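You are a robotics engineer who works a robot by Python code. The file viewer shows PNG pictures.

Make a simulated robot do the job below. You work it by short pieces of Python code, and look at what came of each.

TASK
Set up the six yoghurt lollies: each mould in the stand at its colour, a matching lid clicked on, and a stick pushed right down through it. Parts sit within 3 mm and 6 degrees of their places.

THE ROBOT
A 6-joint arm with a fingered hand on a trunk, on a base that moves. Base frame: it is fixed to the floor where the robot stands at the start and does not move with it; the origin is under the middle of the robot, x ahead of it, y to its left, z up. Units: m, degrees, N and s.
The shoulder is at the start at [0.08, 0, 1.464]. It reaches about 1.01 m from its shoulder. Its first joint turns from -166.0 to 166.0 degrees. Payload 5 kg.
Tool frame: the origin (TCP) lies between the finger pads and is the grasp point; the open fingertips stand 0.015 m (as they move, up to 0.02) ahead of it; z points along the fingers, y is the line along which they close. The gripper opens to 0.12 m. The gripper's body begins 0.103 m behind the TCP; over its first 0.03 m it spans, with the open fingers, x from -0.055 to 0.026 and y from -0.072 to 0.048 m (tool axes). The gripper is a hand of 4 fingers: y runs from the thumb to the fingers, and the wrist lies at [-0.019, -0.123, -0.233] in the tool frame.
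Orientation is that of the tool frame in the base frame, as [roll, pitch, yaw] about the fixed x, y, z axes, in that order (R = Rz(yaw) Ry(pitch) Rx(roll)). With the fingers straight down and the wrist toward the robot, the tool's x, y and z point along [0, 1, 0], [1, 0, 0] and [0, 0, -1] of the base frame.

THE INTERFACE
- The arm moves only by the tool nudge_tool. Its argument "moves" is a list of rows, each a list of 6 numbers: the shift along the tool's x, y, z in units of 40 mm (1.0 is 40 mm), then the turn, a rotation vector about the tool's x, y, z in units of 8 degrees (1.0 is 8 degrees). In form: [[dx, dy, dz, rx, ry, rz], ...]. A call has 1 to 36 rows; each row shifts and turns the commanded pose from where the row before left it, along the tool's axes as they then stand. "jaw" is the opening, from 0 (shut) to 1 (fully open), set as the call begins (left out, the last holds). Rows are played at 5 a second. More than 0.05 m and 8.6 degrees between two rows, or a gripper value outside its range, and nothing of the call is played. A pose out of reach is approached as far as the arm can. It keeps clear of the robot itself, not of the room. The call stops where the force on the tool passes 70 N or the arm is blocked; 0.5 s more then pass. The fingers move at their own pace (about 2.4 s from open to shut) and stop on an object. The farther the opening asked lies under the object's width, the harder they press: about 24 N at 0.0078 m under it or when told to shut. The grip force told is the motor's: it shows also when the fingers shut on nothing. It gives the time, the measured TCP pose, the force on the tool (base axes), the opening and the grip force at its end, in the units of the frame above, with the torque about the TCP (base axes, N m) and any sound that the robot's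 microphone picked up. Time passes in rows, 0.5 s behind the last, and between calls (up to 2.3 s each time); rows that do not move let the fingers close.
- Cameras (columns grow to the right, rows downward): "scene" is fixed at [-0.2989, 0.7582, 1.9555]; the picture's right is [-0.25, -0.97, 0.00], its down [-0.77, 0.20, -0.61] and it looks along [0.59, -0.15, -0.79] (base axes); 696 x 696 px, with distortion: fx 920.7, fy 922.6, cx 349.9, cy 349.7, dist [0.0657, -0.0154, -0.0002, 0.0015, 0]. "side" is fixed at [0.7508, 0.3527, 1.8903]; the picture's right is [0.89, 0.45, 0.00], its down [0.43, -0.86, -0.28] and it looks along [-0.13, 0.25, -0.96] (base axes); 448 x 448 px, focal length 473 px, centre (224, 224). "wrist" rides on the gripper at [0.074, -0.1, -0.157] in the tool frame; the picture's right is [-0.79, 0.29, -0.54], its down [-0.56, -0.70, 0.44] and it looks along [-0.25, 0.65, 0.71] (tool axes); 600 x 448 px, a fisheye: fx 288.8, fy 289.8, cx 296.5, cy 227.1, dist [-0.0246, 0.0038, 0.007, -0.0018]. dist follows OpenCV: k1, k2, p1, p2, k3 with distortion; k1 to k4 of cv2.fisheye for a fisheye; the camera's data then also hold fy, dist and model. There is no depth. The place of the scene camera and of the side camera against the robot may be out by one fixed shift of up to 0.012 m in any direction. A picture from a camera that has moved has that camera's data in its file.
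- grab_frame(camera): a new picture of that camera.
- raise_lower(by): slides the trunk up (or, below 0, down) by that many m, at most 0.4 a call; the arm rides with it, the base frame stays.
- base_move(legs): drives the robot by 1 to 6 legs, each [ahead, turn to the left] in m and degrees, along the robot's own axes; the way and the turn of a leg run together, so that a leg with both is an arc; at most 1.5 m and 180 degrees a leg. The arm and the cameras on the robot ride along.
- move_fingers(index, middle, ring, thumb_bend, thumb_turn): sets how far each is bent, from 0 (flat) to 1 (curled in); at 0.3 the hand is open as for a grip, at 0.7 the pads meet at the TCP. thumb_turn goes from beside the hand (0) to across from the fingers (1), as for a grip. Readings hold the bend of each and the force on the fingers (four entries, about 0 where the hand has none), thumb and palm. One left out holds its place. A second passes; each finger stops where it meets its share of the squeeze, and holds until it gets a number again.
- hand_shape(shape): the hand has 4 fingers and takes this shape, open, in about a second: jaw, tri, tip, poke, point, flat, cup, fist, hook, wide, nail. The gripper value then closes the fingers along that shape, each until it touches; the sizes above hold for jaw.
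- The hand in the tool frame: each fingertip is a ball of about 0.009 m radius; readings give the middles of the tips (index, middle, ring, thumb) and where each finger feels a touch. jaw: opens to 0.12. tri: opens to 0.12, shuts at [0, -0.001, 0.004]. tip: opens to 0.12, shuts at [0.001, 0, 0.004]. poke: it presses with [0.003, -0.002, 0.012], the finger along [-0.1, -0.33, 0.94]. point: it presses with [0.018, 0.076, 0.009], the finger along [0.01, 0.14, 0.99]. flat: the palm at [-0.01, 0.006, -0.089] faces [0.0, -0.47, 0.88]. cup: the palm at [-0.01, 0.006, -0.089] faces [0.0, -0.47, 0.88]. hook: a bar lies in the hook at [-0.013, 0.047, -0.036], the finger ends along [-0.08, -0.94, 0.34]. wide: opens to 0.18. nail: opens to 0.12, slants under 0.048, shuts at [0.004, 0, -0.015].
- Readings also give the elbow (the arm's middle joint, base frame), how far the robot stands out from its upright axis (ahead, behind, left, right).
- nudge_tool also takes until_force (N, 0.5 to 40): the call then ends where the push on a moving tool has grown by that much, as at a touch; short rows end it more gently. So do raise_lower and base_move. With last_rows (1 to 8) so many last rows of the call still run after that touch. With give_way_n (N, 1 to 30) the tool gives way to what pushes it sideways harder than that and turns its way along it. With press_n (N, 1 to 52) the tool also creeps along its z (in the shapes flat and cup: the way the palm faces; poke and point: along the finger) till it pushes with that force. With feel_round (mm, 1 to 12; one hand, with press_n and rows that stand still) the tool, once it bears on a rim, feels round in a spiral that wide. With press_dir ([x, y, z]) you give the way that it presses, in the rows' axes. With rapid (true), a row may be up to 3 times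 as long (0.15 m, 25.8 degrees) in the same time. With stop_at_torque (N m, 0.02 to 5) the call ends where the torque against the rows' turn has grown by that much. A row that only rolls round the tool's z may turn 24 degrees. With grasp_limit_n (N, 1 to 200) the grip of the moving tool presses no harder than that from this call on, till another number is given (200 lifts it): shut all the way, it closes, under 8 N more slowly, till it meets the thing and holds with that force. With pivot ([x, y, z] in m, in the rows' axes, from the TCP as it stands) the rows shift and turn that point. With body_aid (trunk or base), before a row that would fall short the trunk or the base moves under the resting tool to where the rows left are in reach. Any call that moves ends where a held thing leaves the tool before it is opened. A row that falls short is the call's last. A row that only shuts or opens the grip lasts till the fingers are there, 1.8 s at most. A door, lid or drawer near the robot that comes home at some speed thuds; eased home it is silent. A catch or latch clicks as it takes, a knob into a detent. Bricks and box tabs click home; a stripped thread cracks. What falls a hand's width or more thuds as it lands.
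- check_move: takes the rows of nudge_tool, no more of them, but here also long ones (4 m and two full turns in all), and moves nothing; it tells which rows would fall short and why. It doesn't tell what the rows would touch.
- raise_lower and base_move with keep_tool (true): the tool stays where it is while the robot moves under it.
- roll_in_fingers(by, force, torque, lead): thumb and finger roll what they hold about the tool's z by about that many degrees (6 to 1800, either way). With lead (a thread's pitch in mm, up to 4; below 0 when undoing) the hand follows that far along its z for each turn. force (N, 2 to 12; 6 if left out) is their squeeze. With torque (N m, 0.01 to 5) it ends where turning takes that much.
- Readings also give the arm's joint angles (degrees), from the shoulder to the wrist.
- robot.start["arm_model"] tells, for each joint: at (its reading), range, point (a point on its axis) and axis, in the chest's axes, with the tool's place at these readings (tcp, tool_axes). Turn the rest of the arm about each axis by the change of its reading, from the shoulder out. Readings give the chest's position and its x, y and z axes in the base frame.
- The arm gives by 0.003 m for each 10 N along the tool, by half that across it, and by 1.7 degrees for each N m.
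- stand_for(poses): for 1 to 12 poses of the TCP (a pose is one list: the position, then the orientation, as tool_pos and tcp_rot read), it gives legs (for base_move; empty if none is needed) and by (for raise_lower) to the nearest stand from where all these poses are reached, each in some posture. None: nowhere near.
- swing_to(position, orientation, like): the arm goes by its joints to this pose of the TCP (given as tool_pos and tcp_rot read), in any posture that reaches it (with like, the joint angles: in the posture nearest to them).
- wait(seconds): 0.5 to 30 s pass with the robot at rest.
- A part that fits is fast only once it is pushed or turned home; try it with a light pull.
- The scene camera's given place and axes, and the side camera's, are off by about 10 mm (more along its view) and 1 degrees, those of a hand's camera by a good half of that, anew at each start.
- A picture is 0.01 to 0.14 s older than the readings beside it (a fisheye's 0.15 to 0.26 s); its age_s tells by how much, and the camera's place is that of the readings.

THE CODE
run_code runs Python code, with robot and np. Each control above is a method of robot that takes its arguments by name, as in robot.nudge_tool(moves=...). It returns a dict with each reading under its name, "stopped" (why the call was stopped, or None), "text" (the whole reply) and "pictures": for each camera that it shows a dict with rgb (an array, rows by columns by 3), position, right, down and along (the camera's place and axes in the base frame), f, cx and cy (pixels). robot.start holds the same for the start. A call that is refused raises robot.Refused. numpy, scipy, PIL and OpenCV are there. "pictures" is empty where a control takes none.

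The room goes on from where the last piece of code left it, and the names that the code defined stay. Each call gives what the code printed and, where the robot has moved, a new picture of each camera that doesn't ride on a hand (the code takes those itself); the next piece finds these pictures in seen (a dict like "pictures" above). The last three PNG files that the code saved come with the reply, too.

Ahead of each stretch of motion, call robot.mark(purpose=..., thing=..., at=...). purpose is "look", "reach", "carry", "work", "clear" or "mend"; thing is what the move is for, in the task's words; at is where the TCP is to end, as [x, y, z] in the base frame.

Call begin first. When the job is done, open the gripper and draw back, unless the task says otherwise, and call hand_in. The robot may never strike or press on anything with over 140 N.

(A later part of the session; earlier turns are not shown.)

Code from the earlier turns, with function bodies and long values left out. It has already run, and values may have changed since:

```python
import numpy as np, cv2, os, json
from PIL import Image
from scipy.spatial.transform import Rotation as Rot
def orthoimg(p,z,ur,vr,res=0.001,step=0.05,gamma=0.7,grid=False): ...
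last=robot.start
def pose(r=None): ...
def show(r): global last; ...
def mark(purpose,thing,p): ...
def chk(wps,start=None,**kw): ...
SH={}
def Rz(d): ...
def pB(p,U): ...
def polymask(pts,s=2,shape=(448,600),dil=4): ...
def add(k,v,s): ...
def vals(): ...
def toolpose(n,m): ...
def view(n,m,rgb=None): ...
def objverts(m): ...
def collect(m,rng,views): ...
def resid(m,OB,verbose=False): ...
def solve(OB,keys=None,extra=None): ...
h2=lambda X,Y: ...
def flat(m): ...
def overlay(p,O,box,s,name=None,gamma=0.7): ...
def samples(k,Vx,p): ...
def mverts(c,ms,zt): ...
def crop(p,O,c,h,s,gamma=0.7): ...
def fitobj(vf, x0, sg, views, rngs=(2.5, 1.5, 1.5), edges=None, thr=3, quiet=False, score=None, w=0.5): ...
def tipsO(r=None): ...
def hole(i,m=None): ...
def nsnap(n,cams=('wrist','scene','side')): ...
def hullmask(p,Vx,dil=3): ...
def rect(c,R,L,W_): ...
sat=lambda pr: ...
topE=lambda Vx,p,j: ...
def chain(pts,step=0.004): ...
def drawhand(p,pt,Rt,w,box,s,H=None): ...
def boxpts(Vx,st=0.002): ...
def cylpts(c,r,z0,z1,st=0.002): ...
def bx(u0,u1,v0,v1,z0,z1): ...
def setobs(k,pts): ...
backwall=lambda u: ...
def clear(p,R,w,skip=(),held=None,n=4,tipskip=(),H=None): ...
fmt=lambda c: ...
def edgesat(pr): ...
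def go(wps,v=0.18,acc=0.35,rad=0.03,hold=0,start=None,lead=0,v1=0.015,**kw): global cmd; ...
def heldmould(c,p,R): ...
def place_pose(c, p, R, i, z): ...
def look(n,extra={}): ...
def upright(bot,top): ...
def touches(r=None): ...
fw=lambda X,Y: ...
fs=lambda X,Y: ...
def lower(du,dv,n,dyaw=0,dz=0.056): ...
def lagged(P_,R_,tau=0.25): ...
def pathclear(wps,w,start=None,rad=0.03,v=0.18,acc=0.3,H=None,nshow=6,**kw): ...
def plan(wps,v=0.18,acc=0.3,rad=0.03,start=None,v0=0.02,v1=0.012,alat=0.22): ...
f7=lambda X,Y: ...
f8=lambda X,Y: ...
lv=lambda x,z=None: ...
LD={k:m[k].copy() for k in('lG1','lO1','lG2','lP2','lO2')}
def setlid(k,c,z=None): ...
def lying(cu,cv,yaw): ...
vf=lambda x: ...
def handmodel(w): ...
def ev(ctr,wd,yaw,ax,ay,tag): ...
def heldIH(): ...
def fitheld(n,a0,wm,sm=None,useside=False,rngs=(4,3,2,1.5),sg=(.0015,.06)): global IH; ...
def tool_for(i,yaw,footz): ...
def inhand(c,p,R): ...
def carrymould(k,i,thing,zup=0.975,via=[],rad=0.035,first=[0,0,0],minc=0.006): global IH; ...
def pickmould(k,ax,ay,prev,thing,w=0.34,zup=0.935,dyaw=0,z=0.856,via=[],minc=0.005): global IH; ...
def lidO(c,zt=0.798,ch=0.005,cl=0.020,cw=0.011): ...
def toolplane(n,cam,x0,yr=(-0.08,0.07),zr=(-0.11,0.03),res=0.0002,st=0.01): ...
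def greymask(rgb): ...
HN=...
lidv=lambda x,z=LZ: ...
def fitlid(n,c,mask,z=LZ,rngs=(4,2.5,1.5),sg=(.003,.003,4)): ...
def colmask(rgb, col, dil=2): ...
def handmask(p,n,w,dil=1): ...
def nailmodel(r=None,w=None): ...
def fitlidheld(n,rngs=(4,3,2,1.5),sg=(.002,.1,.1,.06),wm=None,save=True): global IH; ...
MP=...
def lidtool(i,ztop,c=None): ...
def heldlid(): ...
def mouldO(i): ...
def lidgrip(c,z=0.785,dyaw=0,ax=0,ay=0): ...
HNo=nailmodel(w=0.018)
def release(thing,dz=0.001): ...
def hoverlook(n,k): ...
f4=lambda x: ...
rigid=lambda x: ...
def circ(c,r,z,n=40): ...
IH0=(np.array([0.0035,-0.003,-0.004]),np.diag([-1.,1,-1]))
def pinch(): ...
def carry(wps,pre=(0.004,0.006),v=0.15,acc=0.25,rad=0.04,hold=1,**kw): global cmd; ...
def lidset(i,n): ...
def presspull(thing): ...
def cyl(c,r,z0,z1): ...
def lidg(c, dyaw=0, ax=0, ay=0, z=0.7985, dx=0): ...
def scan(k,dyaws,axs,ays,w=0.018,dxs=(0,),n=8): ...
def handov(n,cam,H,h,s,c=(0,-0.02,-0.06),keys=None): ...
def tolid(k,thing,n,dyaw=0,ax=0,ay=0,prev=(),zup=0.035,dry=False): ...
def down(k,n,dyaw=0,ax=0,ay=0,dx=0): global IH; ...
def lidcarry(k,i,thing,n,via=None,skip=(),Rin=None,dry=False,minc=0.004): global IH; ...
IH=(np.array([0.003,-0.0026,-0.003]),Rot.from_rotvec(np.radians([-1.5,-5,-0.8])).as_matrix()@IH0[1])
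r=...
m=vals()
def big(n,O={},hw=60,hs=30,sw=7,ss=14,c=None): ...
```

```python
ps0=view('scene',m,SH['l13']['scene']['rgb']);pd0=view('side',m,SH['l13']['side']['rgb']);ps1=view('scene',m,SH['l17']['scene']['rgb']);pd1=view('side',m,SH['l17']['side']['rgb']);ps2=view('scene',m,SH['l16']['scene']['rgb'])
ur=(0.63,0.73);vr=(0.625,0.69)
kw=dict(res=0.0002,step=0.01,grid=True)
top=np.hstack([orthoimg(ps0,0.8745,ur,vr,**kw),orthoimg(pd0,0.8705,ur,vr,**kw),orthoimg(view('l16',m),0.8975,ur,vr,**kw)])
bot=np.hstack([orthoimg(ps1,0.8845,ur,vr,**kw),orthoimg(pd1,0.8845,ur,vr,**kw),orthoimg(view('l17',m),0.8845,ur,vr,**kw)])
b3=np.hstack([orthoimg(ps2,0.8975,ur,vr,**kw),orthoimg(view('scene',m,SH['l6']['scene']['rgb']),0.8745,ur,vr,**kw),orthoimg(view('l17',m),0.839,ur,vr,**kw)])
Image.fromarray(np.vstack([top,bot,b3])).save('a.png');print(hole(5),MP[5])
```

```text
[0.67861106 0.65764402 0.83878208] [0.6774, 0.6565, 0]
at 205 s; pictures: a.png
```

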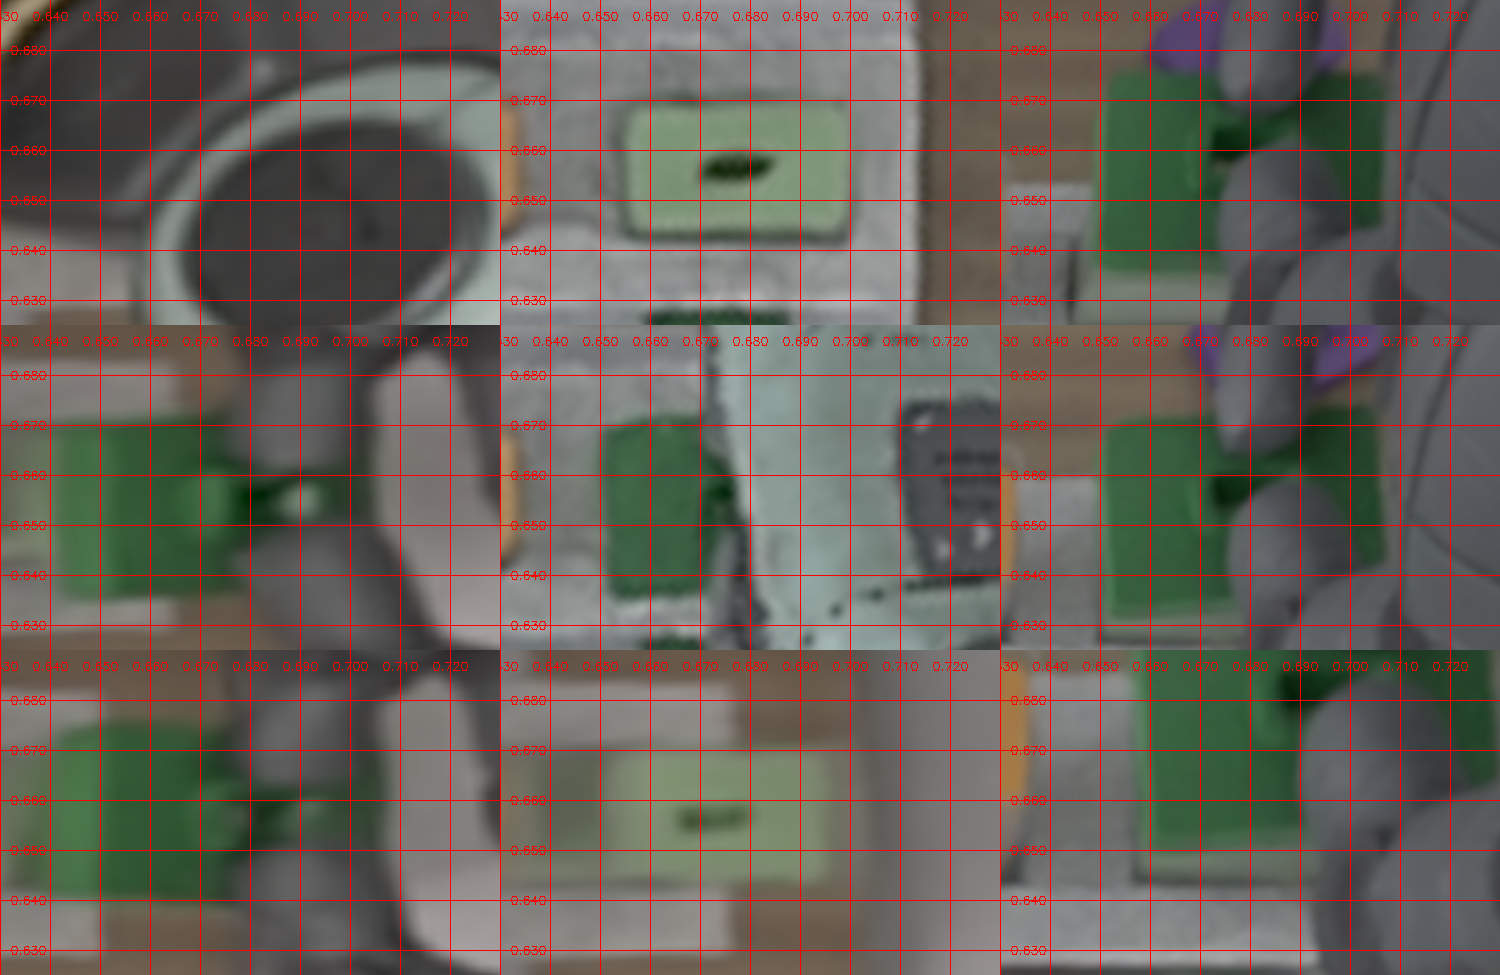

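```python
p,R=pose();IH=(R.T@(np.array([0.6783,0.6548,0.885])-p),R.T@Rz(4.0));print(IH[0])
MP[5]=[0.6776,0.657,0]
p1,R1=lidtool(5,0.887);mark('carry','green lid',lidtool(5,0.882)[0])
r=go([(p+[0,0.0005,0.002],R),(p1,R1),(p1-[0,0,0.011],R1)],v=0.012,rad=0.0005,until_force=2)
nsnap('l18');fitlidheld('l18',save=False);Image.fromarray(big('l18')).save('a.png')
```

```text
[ 0.00376672 -0.00403082 -0.0033548 ]
t 207.7 p [0.6805 0.6612 0.8774] yaw,zu,zv [85.5 -5.5 -1.5] F [-0.1  1.  -0.2] w 0.0068 gf 4.9 ff [3.5, 0.0, 0.1, 0.1, 3.6, 0.0] stop stopped in row 12: the force on the tool changed by as much as was asked; the commanded pose now lies on the row's line, as far along as the tool got
   | touch: [[0.0009, 0.0036, -0.007], -, -, [-0.0023, -0.0096, -0.0068]]
   | joints allow a turn about the tool's z of: [100.0, -50.0]
   | heard: snap
   | stopped in row 12: the force on the tool changed by as much as was asked; the commanded pose now lies on the row's line, as far along as the tool got
   rows 13 err mm [-0.9  0.6  5.2] deg [ 0.2   0.2  -0.01] q [-3.6, 11.4, 0.0, 108.2, 26.3, -94.2, -32.2]
  fit [-0.0025  0.0015  0.0021  0.0143 -0.0135  0.0239] sd [0.0002 0.0002 0.0003 0.0195 0.0127 0.0083] n 66 med 0.17
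top centre [0.6798 0.6578 0.8796] normal [-0.009  0.019  1.   ] yaw -1.3 in tool [ 0.0013 -0.0025 -0.0012] [-0.6 -6.  -3.3]
at 208 s; pictures: scene, side, a.png
```

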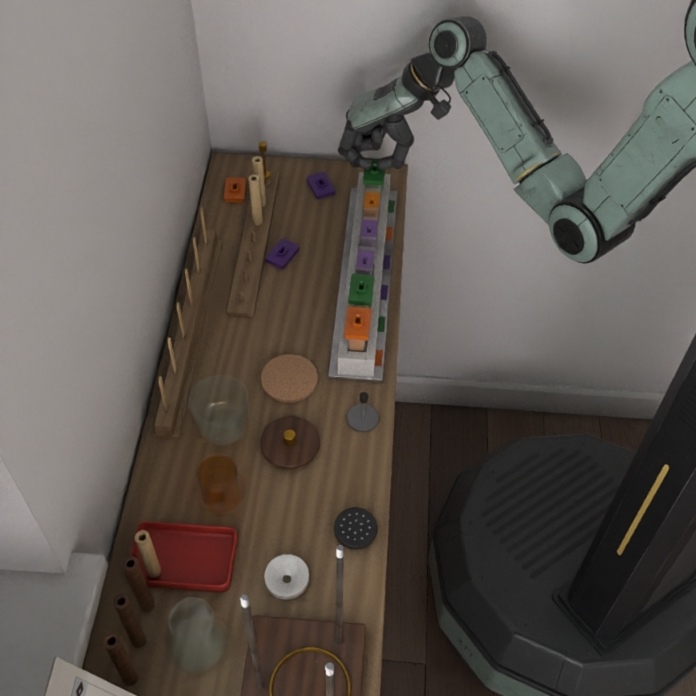

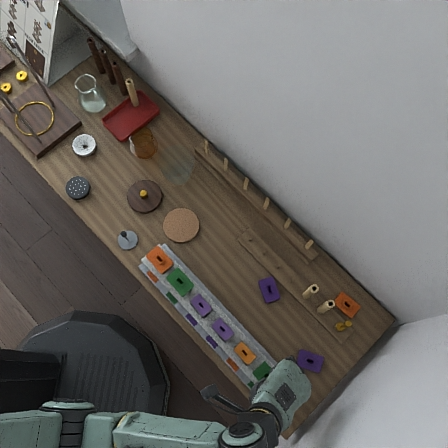

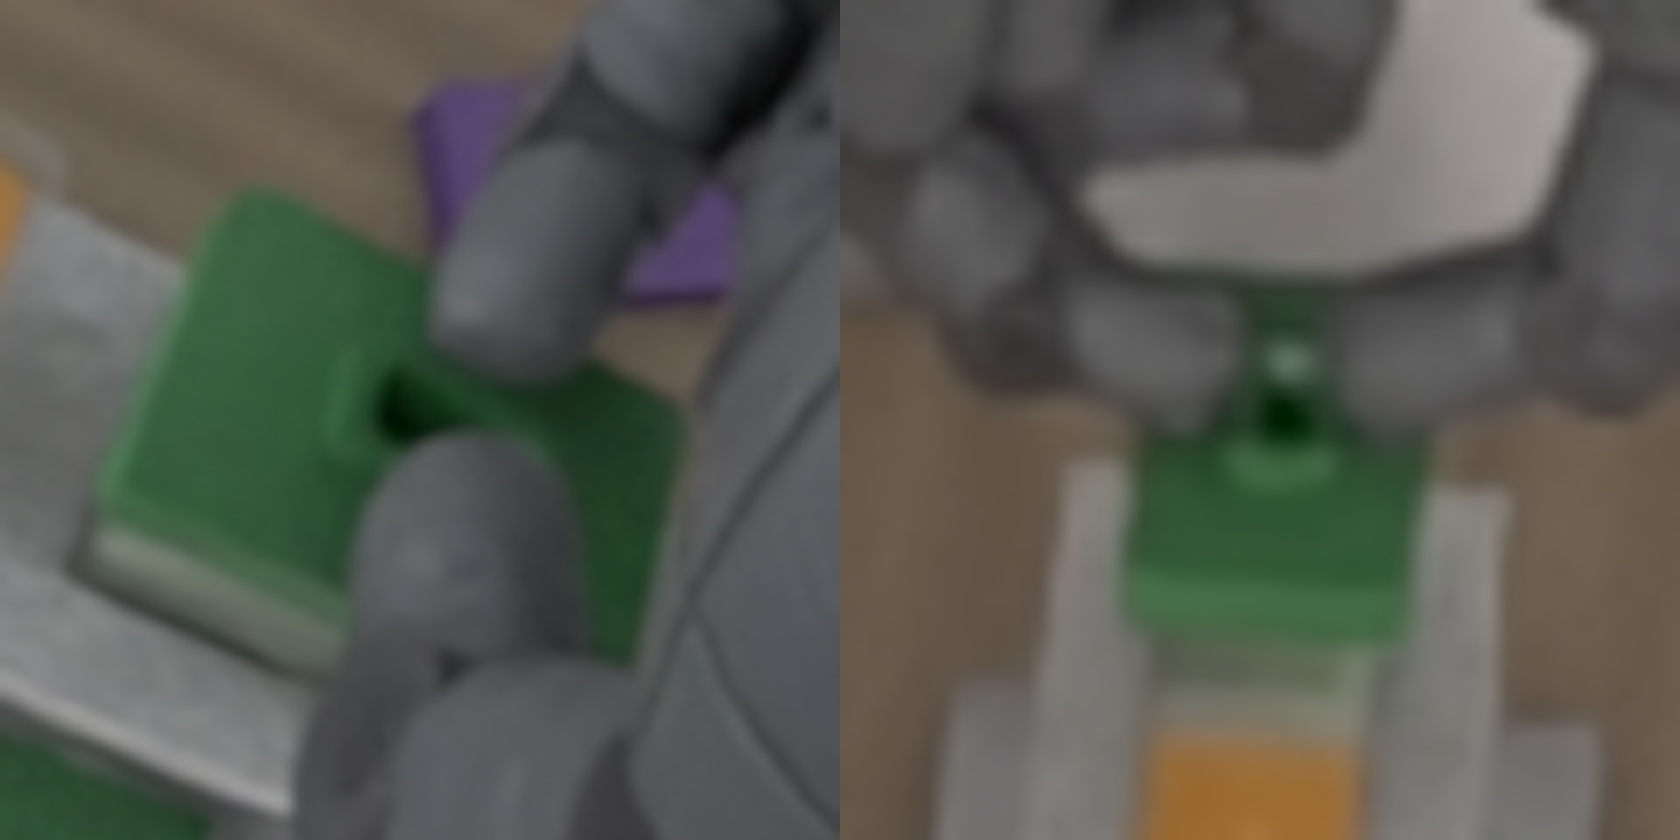

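```python
r=presspull('green lid');nsnap('l19');setlid('lG2',MP[5],0.882)
Image.fromarray(big('l19')).save('a.png')
def nail2(w):
    H=nailmodel(w=w);di=0.0085+w/2-0.0187;dt=-0.0105-w/2+0.0215
    H['thumb']=chain([(0.003,-0.034,-0.105,.016),(0.002,-0.046+.3*dt,-0.078,.016),(0.002,-0.055+.5*dt,-0.055,.0135),(0.0025,-0.046+.9*dt,-0.018,.0112)])
    H['ttip']=chain([(0.0025,-0.046+dt*.9,-0.018,.0112),(0.003,-0.0105-w/2,-0.0165,.0102)])
    return H
def scan2(k,H,dyaws,axs,ays,dxs=(0,),n=10,dys=(0,)):
    out=[]
    for dy in dyaws:
        for ax in axs:
            for ay in ays:
              for dx in dxs:
                p,R=lidg(LD[k],dy,ax,ay,dx=dx);cl=[c for c in clear(p,R,0,skip=(k,),H=H,n=10) if c[2] not in('table','board')]
                out.append((cl[0][0],dy,ax,ay,dx,fmt(cl[:5])))
    out.sort(reverse=True)
    for o in out[:n]: print(o[1:])
    return out
H16=nail2(0.017)
o=scan2('lO2',H16,(-30,-25,-20,-15,-10,-5,0),(-3,0,3),(-15,-10,-5,0,5,10),dxs=(-0.003,0,0.003),n=20)
```

```text
t 209.0 p [0.6819 0.6602 0.8761] yaw,zu,zv [85.5 -5.5 -1.3] F [1.9 0.1 6.8] w 0.0076 gf 5.3 ff [5.8, 0.0, 0.0, 0.1, 7.5, 0.1] stop None
   | mean force: [1.46, -0.41, 5.27]
   | touch: [[0.0003, 0.0039, -0.008], -, -, [0.0011, -0.0097, -0.0087]]
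   | joints allow a turn about the tool's z of: [100.0, -50.0]
t 210.3 p [0.6798 0.6615 0.8795] yaw,zu,zv [85.6 -5.4 -1.4] F [-0.8 -1.1 -1.1] w 0.0065 gf 5.1 ff [3.4, 0.1, 0.0, 0.0, 3.7, 0.1] stop None
   | mean force: [-0.3, -0.13, -0.51]
   | touch: [[0.0008, 0.0044, -0.0077], -, -, [-0.0001, -0.0098, -0.0066]]
   | joints allow a turn about the tool's z of: [100.0, -50.0]
(-10, 0, 0, -0.003, 'index/backwall 5 thumb/tube2 5 thumb/gold 5 ttip/gold 8 ttip/tube2 10')
(-15, -3, -5, -0.003, 'thumb/gold 4 index/backwall 4 thumb/tube2 5 ttip/tube2 7 ttip/gold 11')
(-10, 3, 0, -0.003, 'thumb/tube2 4 thumb/gold 4 index/backwall 6 ttip/gold 8 ttip/tube2 10')
(-5, -3, 5, -0.003, 'index/backwall 4 thumb/tube2 4 thumb/gold 5 ttip/gold 5 palm/backwall 11')
(-15, 0, 0, 0, 'thumb/tube2 4 index/backwall 4 thumb/gold 6 ttip/gold 9 ttip/tube2 9')
(-20, -3, -5, 0, 'thumb/tube2 4 index/backwall 4 thumb/gold 4 ttip/tube2 7 ttip/gold 12')
(-10, -3, 0, -0.003, 'index/backwall 3 thumb/tube2 5 thumb/gold 6 ttip/gold 8 ttip/tube2 10')
(-15, 0, -5, -0.003, 'thumb/gold 3 thumb/tube2 4 index/backwall 5 ttip/tube2 6 ttip/gold 11')
(-15, -3, 0, 0, 'index/backwall 3 thumb/tube2 4 thumb/gold 7 ttip/gold 9 ttip/tube2 9')
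(-15, 0, 0, 0.003, 'thumb/gold 3 index/backwall 4 ttip/gold 6 thumb/tube2 7 ttip/tube2 12')
(-5, 0, 5, -0.003, 'thumb/tube2 3 thumb/gold 4 ttip/gold 5 index/backwall 5 palm/tube2 12')
(-10, -3, 0, 0, 'thumb/gold 3 index/backwall 3 ttip/gold 5 thumb/tube2 8 palm/backwall 11')
(-20, -3, 0, 0.003, 'thumb/tube2 3 index/backwall 3 thumb/gold 7 ttip/tube2 9 ttip/gold 10')
(-15, 3, -5, -0.003, 'thumb/gold 3 thumb/tube2 4 ttip/tube2 6 index/backwall 6 ttip/gold 11')
(-15, -3, 0, 0.003, 'index/backwall 3 thumb/gold 4 ttip/gold 6 thumb/tube2 7 ttip/tube2 12')
(-10, -3, 5, 0, 'index/backwall 3 thumb/tube2 4 thumb/gold 5 ttip/gold 6 palm/backwall 11')
(-15, 3, 0, 0.003, 'thumb/gold 3 index/backwall 6 thumb/tube2 6 ttip/gold 6 ttip/tube2 12')
(-15, 3, 0, 0, 'thumb/tube2 3 thumb/gold 6 index/backwall 6 ttip/gold 9 ttip/tube2 9')
(-10, -3, 5, 0.003, 'index/backwall 3 thumb/gold 3 ttip/gold 3 thumb/tube2 7 palm/backwall 11')
(-15, -3, 5, 0.003, 'index/backwall 3 thumb/tube2 3 thumb/gold 6 ttip/gold 6 palm/backwall 11')
at 210 s; pictures: scene, side, a.png
```

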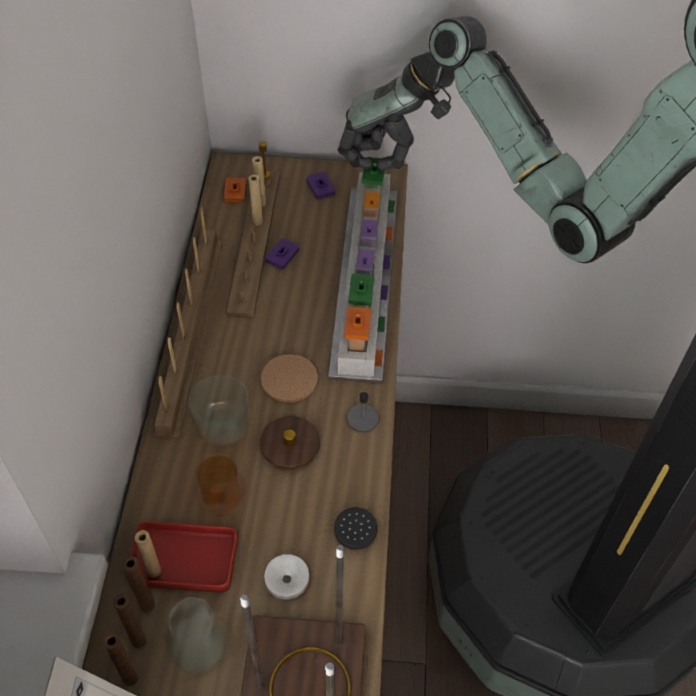

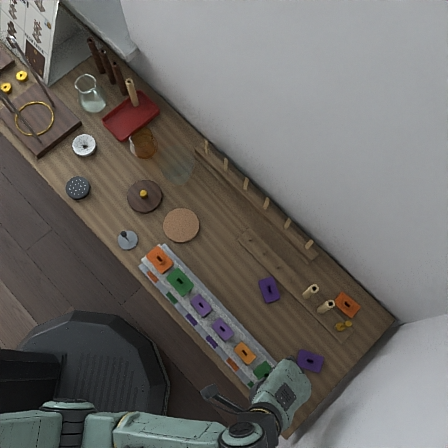

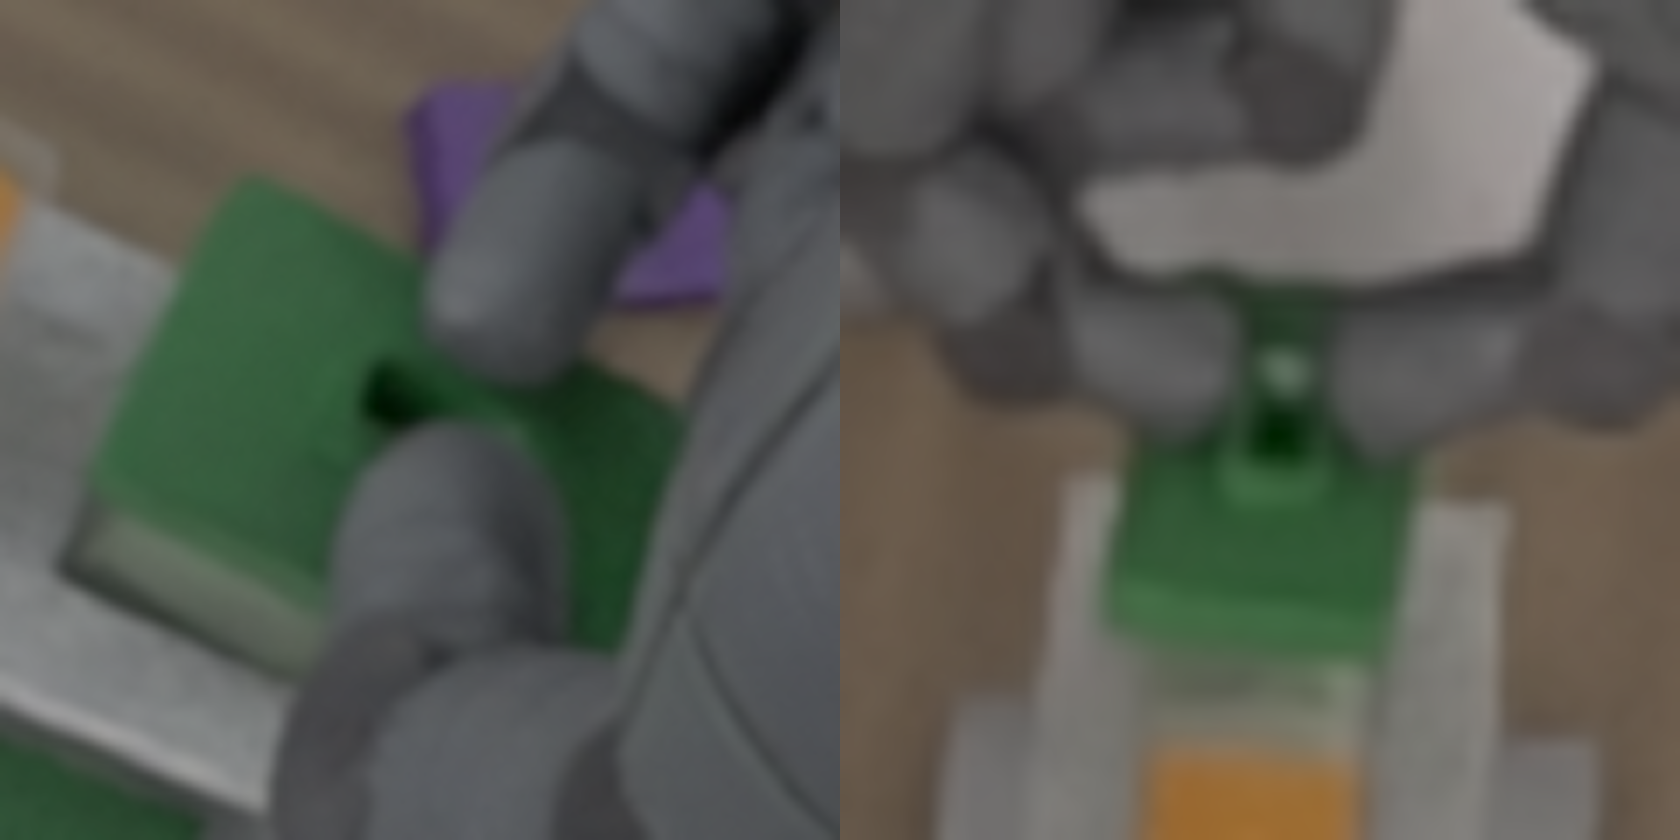

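```python
g,Rg=lidg(LD['lO2'],-12,2,0,dx=-0.0015);print(g,fmt(clear(g,Rg,0,skip=('lO2',),H=H16,n=8)))
for z in(0.81,0.83,0.85,0.87,0.89): print(z,fmt(clear(np.r_[g[:2],z],Rg,0,skip=('lO2',),H=H16,n=4)))
p,R=pose();hv=np.r_[g[0],g[1]-0.012,0.906]
wps=[(p+[0,0,0.04],R),(np.array([hv[0],hv[1]-0.02,0.925]),Rg),(hv,Rg)]
cl=pathclear(wps,0.018,H=HNo,rad=0.04,skip=('lG2','mG2'));chk(wps,rad=0.04)
if cl>0.008:
    r=release('green lid')
    if max(r['finger forces'])<0.5:
        p,R=pose();wps[0]=(p+[0,0,0.04],R);mark('reach','orange lid',g);r=go(wps,rad=0.04,hold=1,jaw=0.14);print(r['fingertips'][0],r['fingertips'][3])
        s=nsnap('l20');m=vals();O=lidO(LD['lO2'])
        O.update(cyl([0.617,0.856],0.009,0.7955,0.896));O.update(cyl([0.663,0.856],0.009,0.7955,0.896));O.update(cyl([0.718,0.856],0.007,0.872,0.884));O.update(cyl([0.718,0.856],0.009,0.805,0.812))
        Image.fromarray(np.hstack([crop(view('l20',m),O,[0.69,0.88,0.85],110,4),crop(view('scene',m,s['scene']['rgb']),O,[0.69,0.89,0.88],55,8)])).save('a.png')
```

```text
[0.6986026  0.91006938 0.79355818] thumb/board 3 ttip/board 3 thumb/tube2 4 thumb/gold 5 index/backwall 5 ttip/gold 8 thumb/table 10 ttip/tube2 10
0.81 thumb/tube2 4 thumb/gold 5 index/backwall 5 ttip/tube2 10
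0.83 thumb/tube2 4 index/backwall 5 thumb/gold 7 ttip/tube2 10
0.85 index/backwall 5 thumb/tube2 5 thumb/gold 8 ttip/tube2 10
0.87 index/backwall 5 thumb/tube2 8 ttip/tube2 10 thumb/gold 11
0.89 index/backwall 5 thumb/tube2 13 ttip/tube2 13 palm/backwall 18
rows 12 path clearance: index/backwall 17 thumb/tube2 21 thumb/gold 31 ttip/mO2 36 wrist/endwall 47
12 every row is in reach
fingertips at the last pose, as now bent (base frame): [[0.962, 0.618, 0.922], [0.97, 0.597, 0.974], [0.989, 0.584, 0.983], [0.952, 0.592, 0.923]]
t 211.2 p [0.68   0.6616 0.8795] yaw,zu,zv [85.6 -5.4 -1.4] F [-0.3  0.9  0.9] w 0.0105 gf 0.1 ff [0.1, 0.1, 0.1, 0.1, 0.0, 0.0] stop None
   | joints allow a turn about the tool's z of: [100.0, -50.0]
t 214.2 p [0.6982 0.8966 0.9063] yaw,zu,zv [83.2  0.1  2. ] F [-0.5 -0.5  0.1] w 0.0169 gf 0.1 ff [0.0, 0.1, 0.0, 0.0, 0.0, 0.0] stop None
   | joints allow a turn about the tool's z of: [110.0, -50.0]
   rows 12 err mm [-0.4 -1.5  0.3] deg [-0.    0.09  0.3 ] q [-19.8, 35.7, 0.0, 73.2, 15.3, -72.9, -23.3]
[0.0044, 0.0186, -0.0143] [0.0027, -0.0182, -0.0162]
at 214 s; pictures: scene, side, a.png
```

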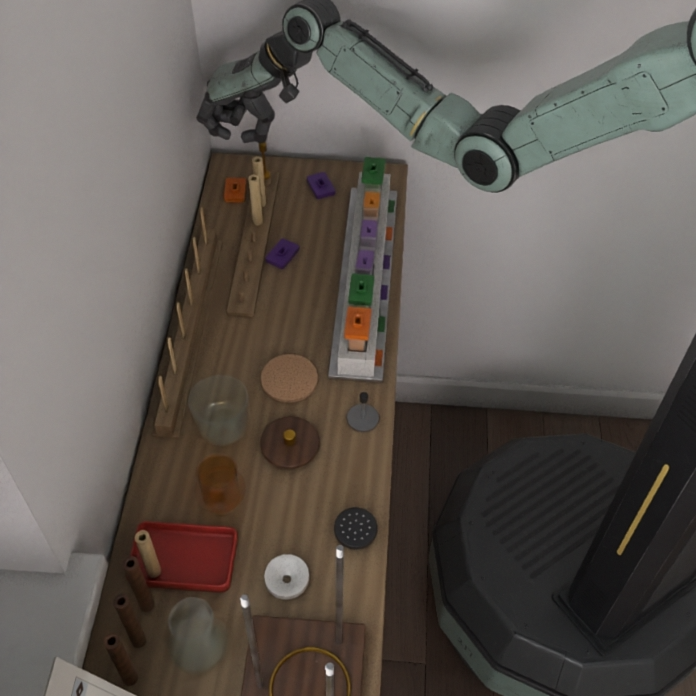

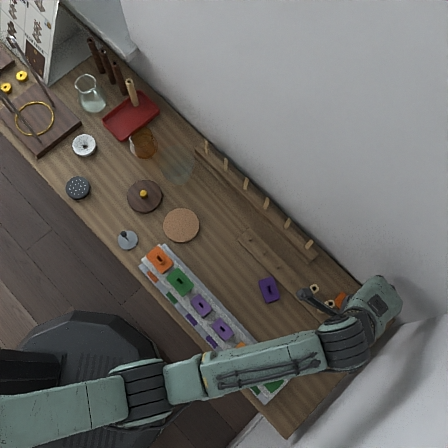

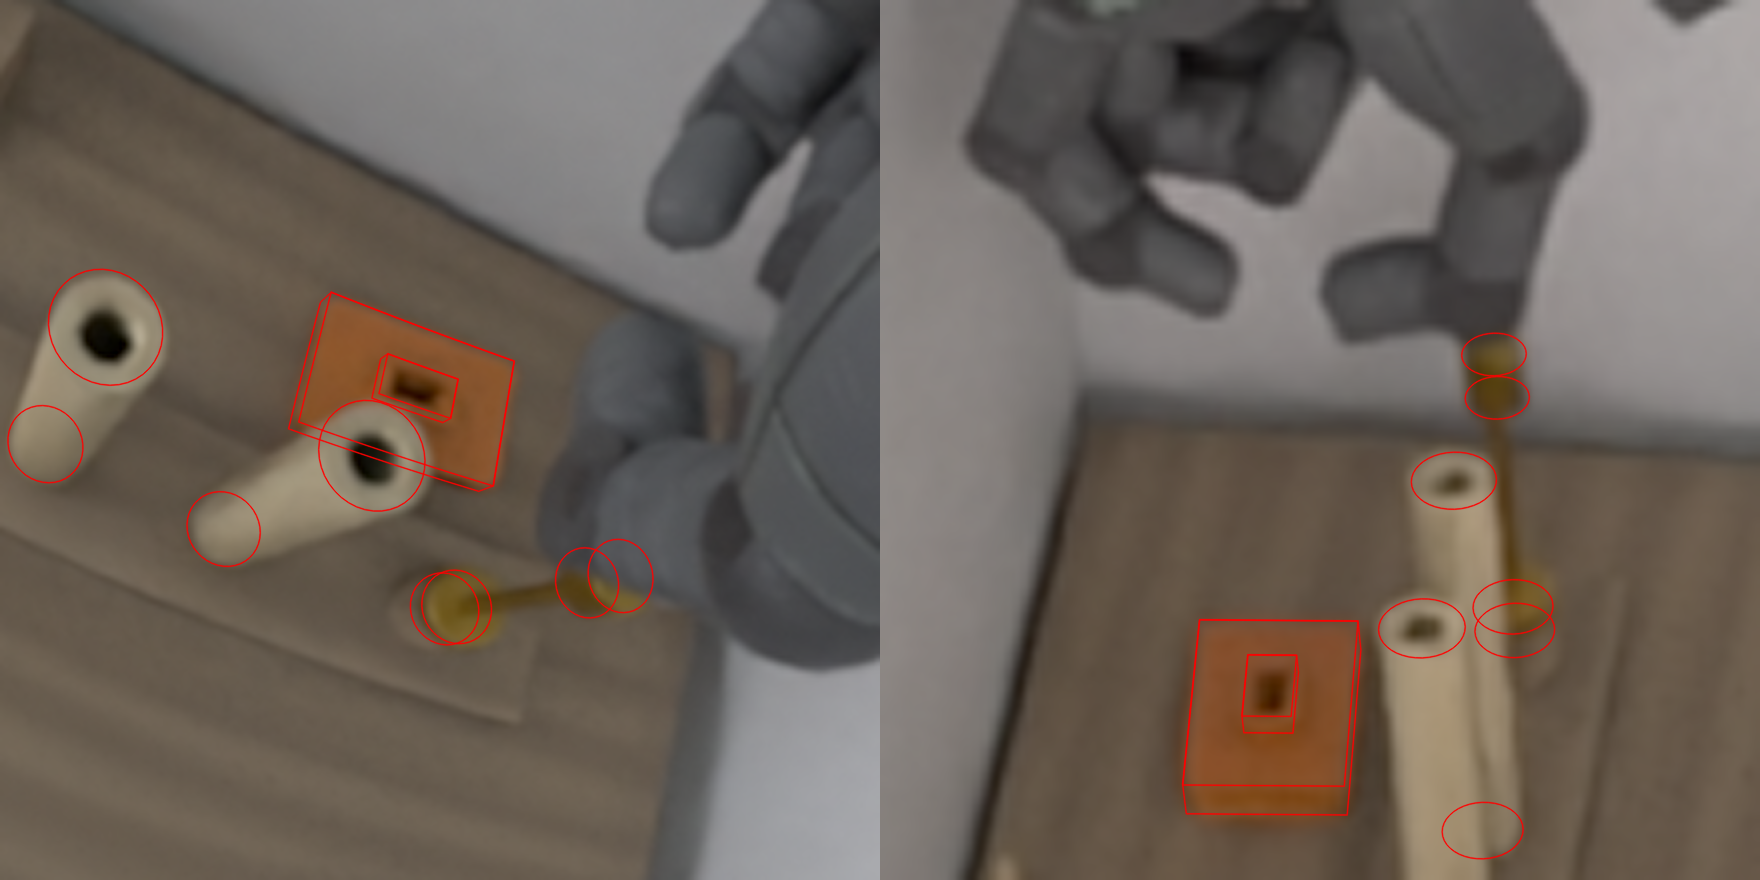

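```python
g,Rg=lidg(LD['lO2']+[0,-0.0008,0],-12,2,0,dx=-0.001)
wps=[(np.r_[g[0],g[1]-0.005,0.88],Rg),(np.r_[g[0],g[1]-0.002,0.825],Rg)]
if pathclear(wps,0,H=H16,rad=0.02,v=0.025)>0.003:
    r=go(wps,v=0.025,rad=0.02,hold=1,until_force=2)
    s=nsnap('l21');m=vals()
    Image.fromarray(np.hstack([crop(view('l21',m),O,[0.69,0.87,0.85],130,4),crop(view('scene',m,s['scene']['rgb']),O,[0.69,0.9,0.85],65,8)])).save('a.png')
    print(fmt(clear(*pose(),0,skip=('lO2',),H=H16,n=5)))
```

```text
rows 17 path clearance: thumb/tube2 4 thumb/gold 6 index/backwall 8
t 218.0 p [0.7007 0.9086 0.8241] yaw,zu,zv [83.7  0.1  2. ] F [ 0.   0.2 -0.1] w 0.0169 gf 0.1 ff [0.0, 0.0, 0.0, 0.0, 0.0, 0.0] stop None
   | joints allow a turn about the tool's z of: [90.0, -30.0]
   rows 18 err mm [ 1.6  1.2 -0.9] deg [ 0.    0.11 -0.2 ] q [-20.1, 36.3, 0.0, 58.3, 17.3, -59.3, -27.9]
thumb/gold 4 thumb/tube2 6 index/backwall 7 ttip/tube2 11 ttip/gold 13
at 218 s; pictures: scene, side
```

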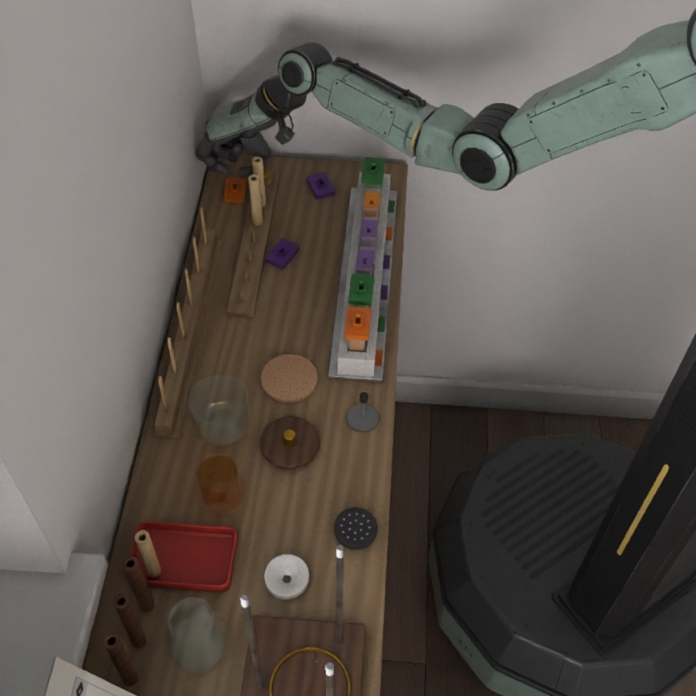

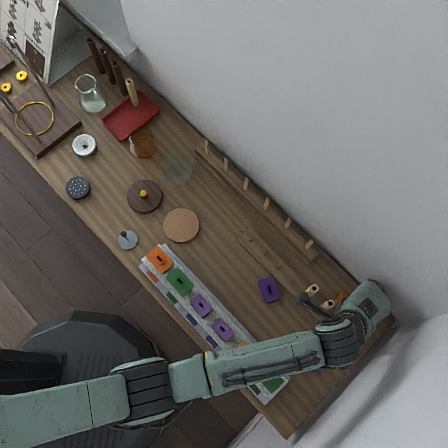

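```python
Image.fromarray(np.hstack([crop(view('l21',m),O,[0.69,0.87,0.85],140,3),crop(view('scene',m,s['scene']['rgb']),O,[0.69,0.9,0.85],60,7)])).save('b.png')
c=fitlid('l21',LD['lO2'],HN)
```

```text
fit [0.6971 0.9077 4.9258] sd [0.0001 0.0001 0.4656] n 44 med 0.09
at 218 s; pictures: b.png
```

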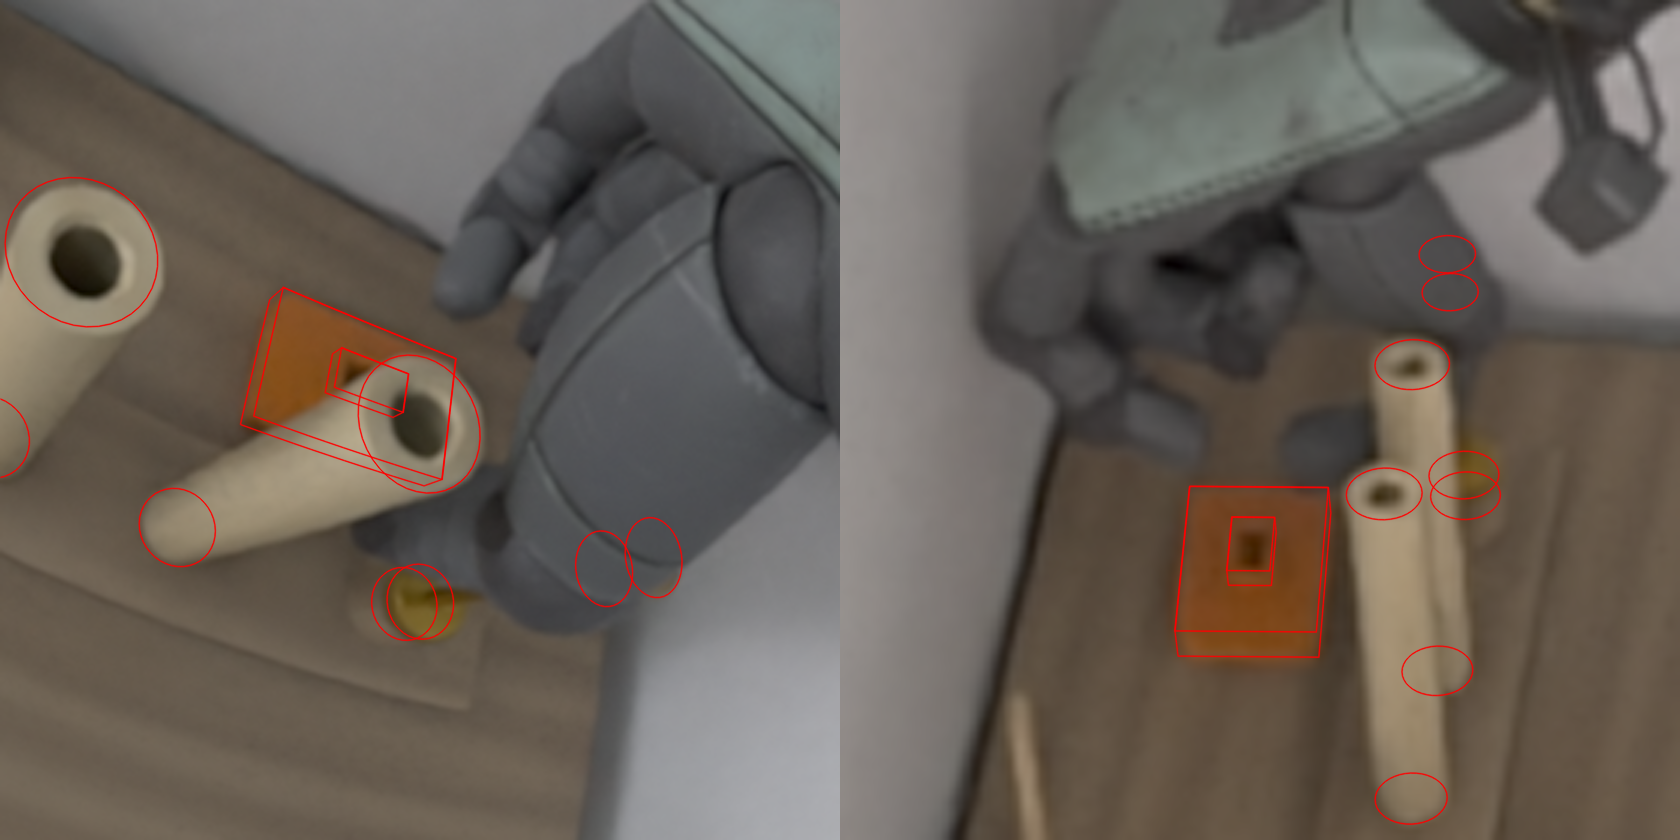

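```python
LD['lO2']=np.array([0.6966,0.908,5.2])
ok=down('lO2','l22',-11.5,2,0,dx=-0.001)
print(ok,fmt(clear(*pose(),0,skip=('lO2',),H=H16,n=6)))
if ok:
    r=pinch();s=nsnap('l23');Image.fromarray(big('l23',hw=84,sw=5,hs=42,ss=10)).save('a.png')
```

```text
t 220.4 p [0.6988 0.9096 0.7935] yaw,zu,zv [83.7  0.1  2. ] F [-0.3  0.6  0.5] w 0.0163 gf 0.0 ff [0.0, 0.0, 0.0, 0.0, 0.1, 0.0] stop stopped in row 10: the force on the tool changed by as much as was asked; the commanded pose now lies on the row's line, as far along as the tool got
   | joints allow a turn about the tool's z of: [80.0, -30.0]
   | stopped in row 10: the force on the tool changed by as much as was asked; the commanded pose now lies on the row's line, as far along as the tool got
   rows 10 err mm [-0.6  0.1  8.9] deg [-0.   0.1  0. ] q [-20.2, 37.0, 0.0, 52.0, 18.3, -53.9, -29.7]
touch offset [-0.6  0.1 -0.1] [0.0044, 0.0186, -0.0143] [0.0019, -0.019, -0.0153]
True thumb/board 3 ttip/board 3 thumb/gold 4 thumb/tube2 4 index/backwall 6 ttip/gold 7
t 221.3 p [0.6991 0.9082 0.7927] yaw,zu,zv [83.7  0.1  2. ] F [-0.4  0.3  2.7] w 0.0175 gf 0.1 ff [0.5, 0.1, 0.1, 0.1, 2.1, 0.1] stop None
   | mean force: [-0.37, -0.36, 2.29]
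   | touch: [[0.0088, 0.0125, -0.0059], -, -, [0.0029, -0.0179, -0.0067]]
   | joints allow a turn about the tool's z of: [80.0, -30.0]
t 222.7 p [0.6989 0.9084 0.7922] yaw,zu,zv [83.7  0.1  2.1] F [-0.1  0.7  3.3] w 0.011 gf 5.0 ff [5.1, 0.0, 0.0, 0.1, 3.1, 0.0] stop None
   | mean force: [0.34, 0.68, 2.69]
   | touch: [[0.0036, 0.0069, -0.0072], -, -, [0.0065, -0.0089, -0.0112]]
   | joints allow a turn about the tool's z of: [80.0, -30.0]
[0.0049, 0.0126, -0.0144] [0.0026, -0.016, -0.0173]
at 223 s; pictures: scene, side, b.png, a.png
```

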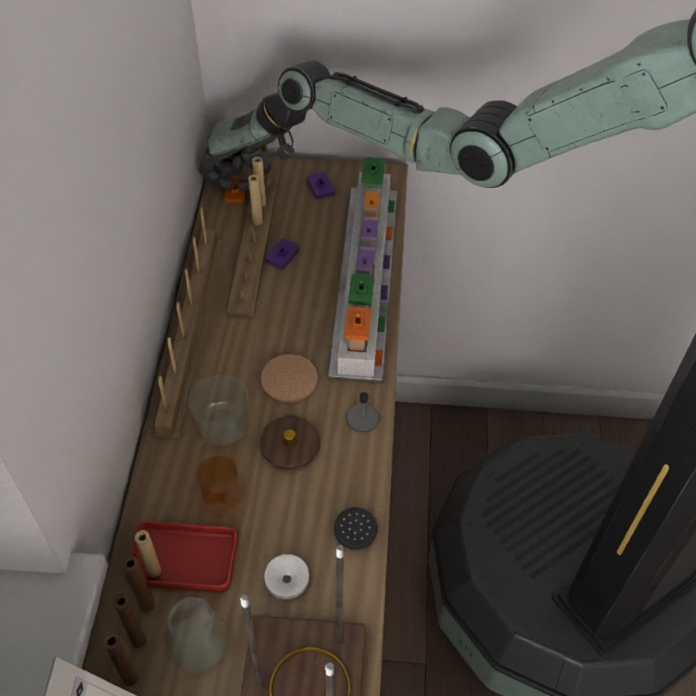

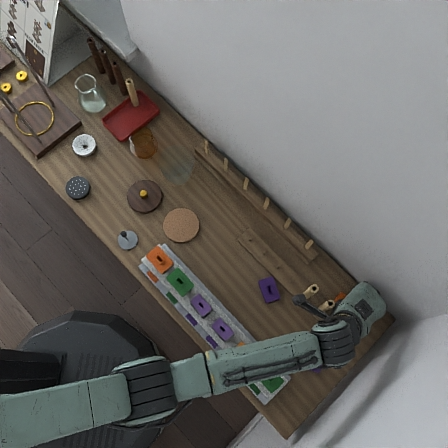

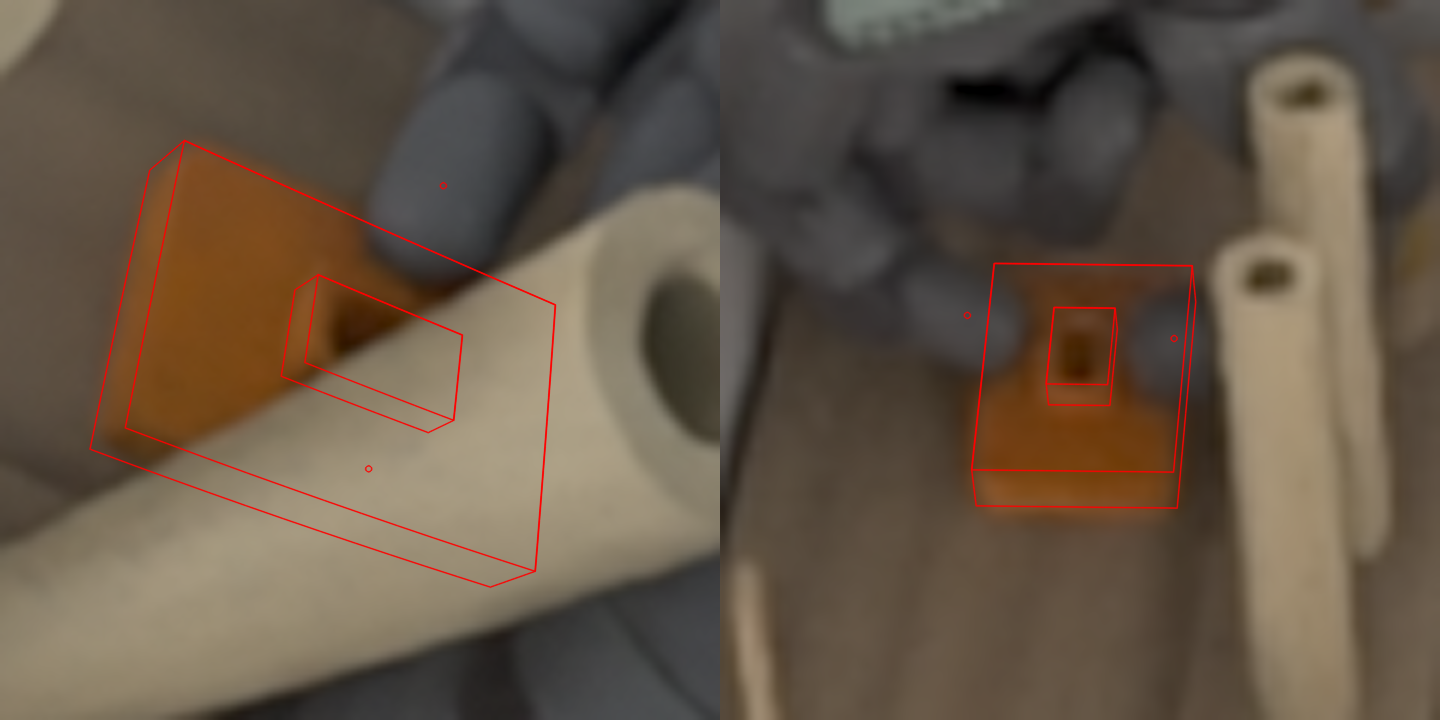

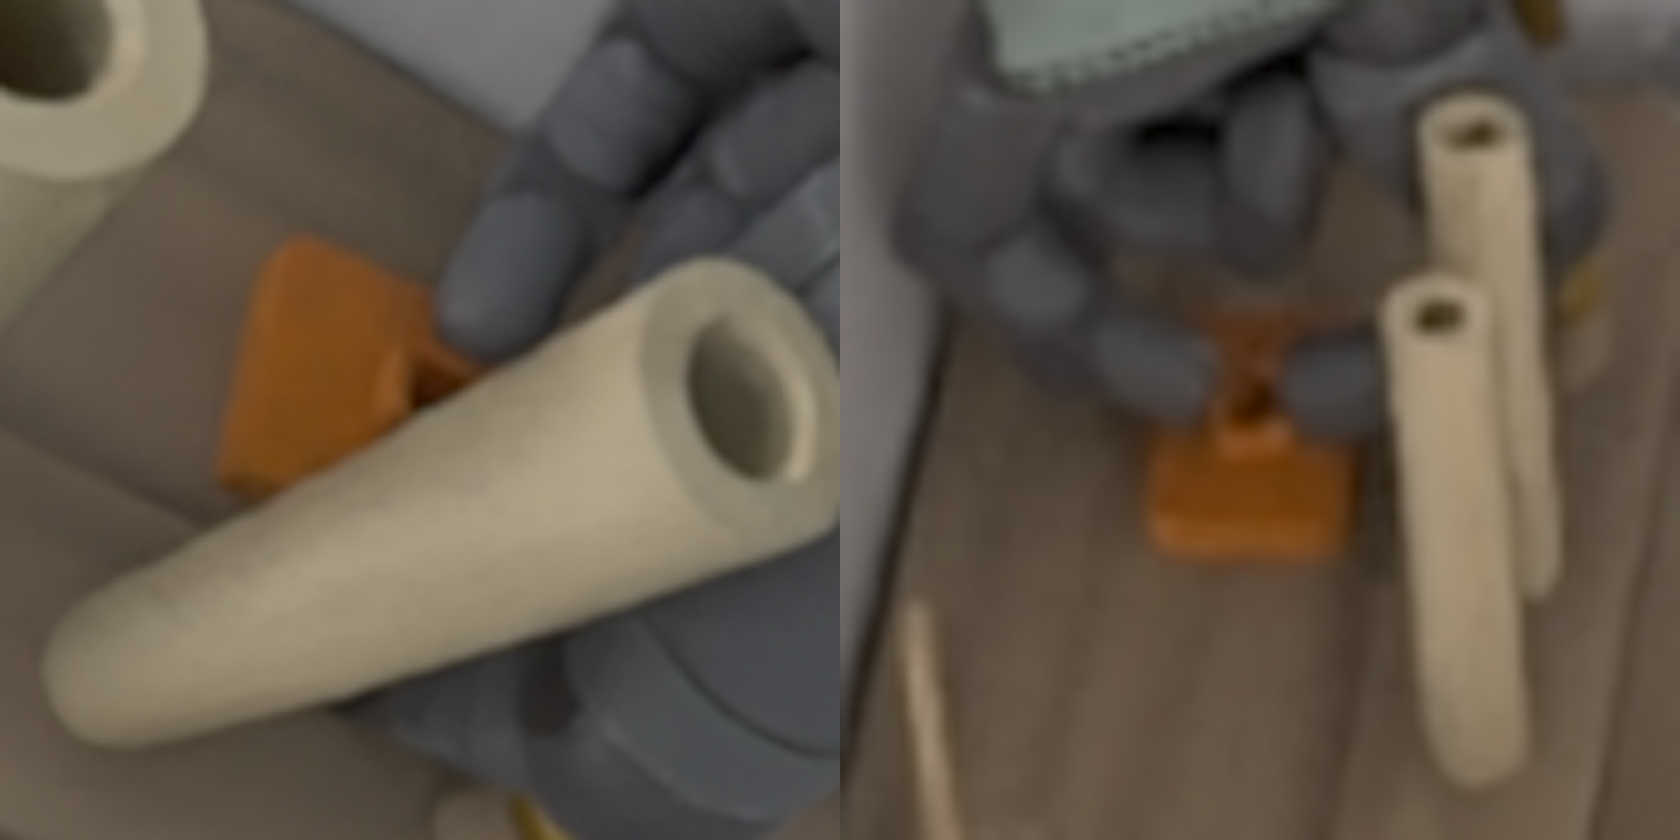

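```python
p,R=pose();mark('carry','orange lid',[0.613,0.66,0.878])
r=show(robot.nudge_tool(moves=[list(map(float,np.r_[R.T@[0,0,z]/0.04,0,0,0])) for z in(0.002,0.003,0.004,0.004)]));print(r['fingertips'][0],r['fingertips'][3])
s=nsnap('l24');Image.fromarray(big('l24',hw=84,sw=5,hs=42,ss=10)).save('a.png')
```

```text
t 223.9 p [0.6993 0.9086 0.8042] yaw,zu,zv [83.7  0.2  2. ] F [ 0.1 -0.2 -0.3] w 0.0089 gf 4.5 ff [2.9, 0.0, 0.0, 0.0, 2.9, 0.1] stop None
   | touch: [[-0.0003, 0.006, -0.0084], -, -, [0.0003, -0.0076, -0.0092]]
   | joints allow a turn about the tool's z of: [80.0, -30.0]
[0.0049, 0.0126, -0.0144] [0.0033, -0.015, -0.0177]
at 224 s; pictures: scene, side, a.png
```

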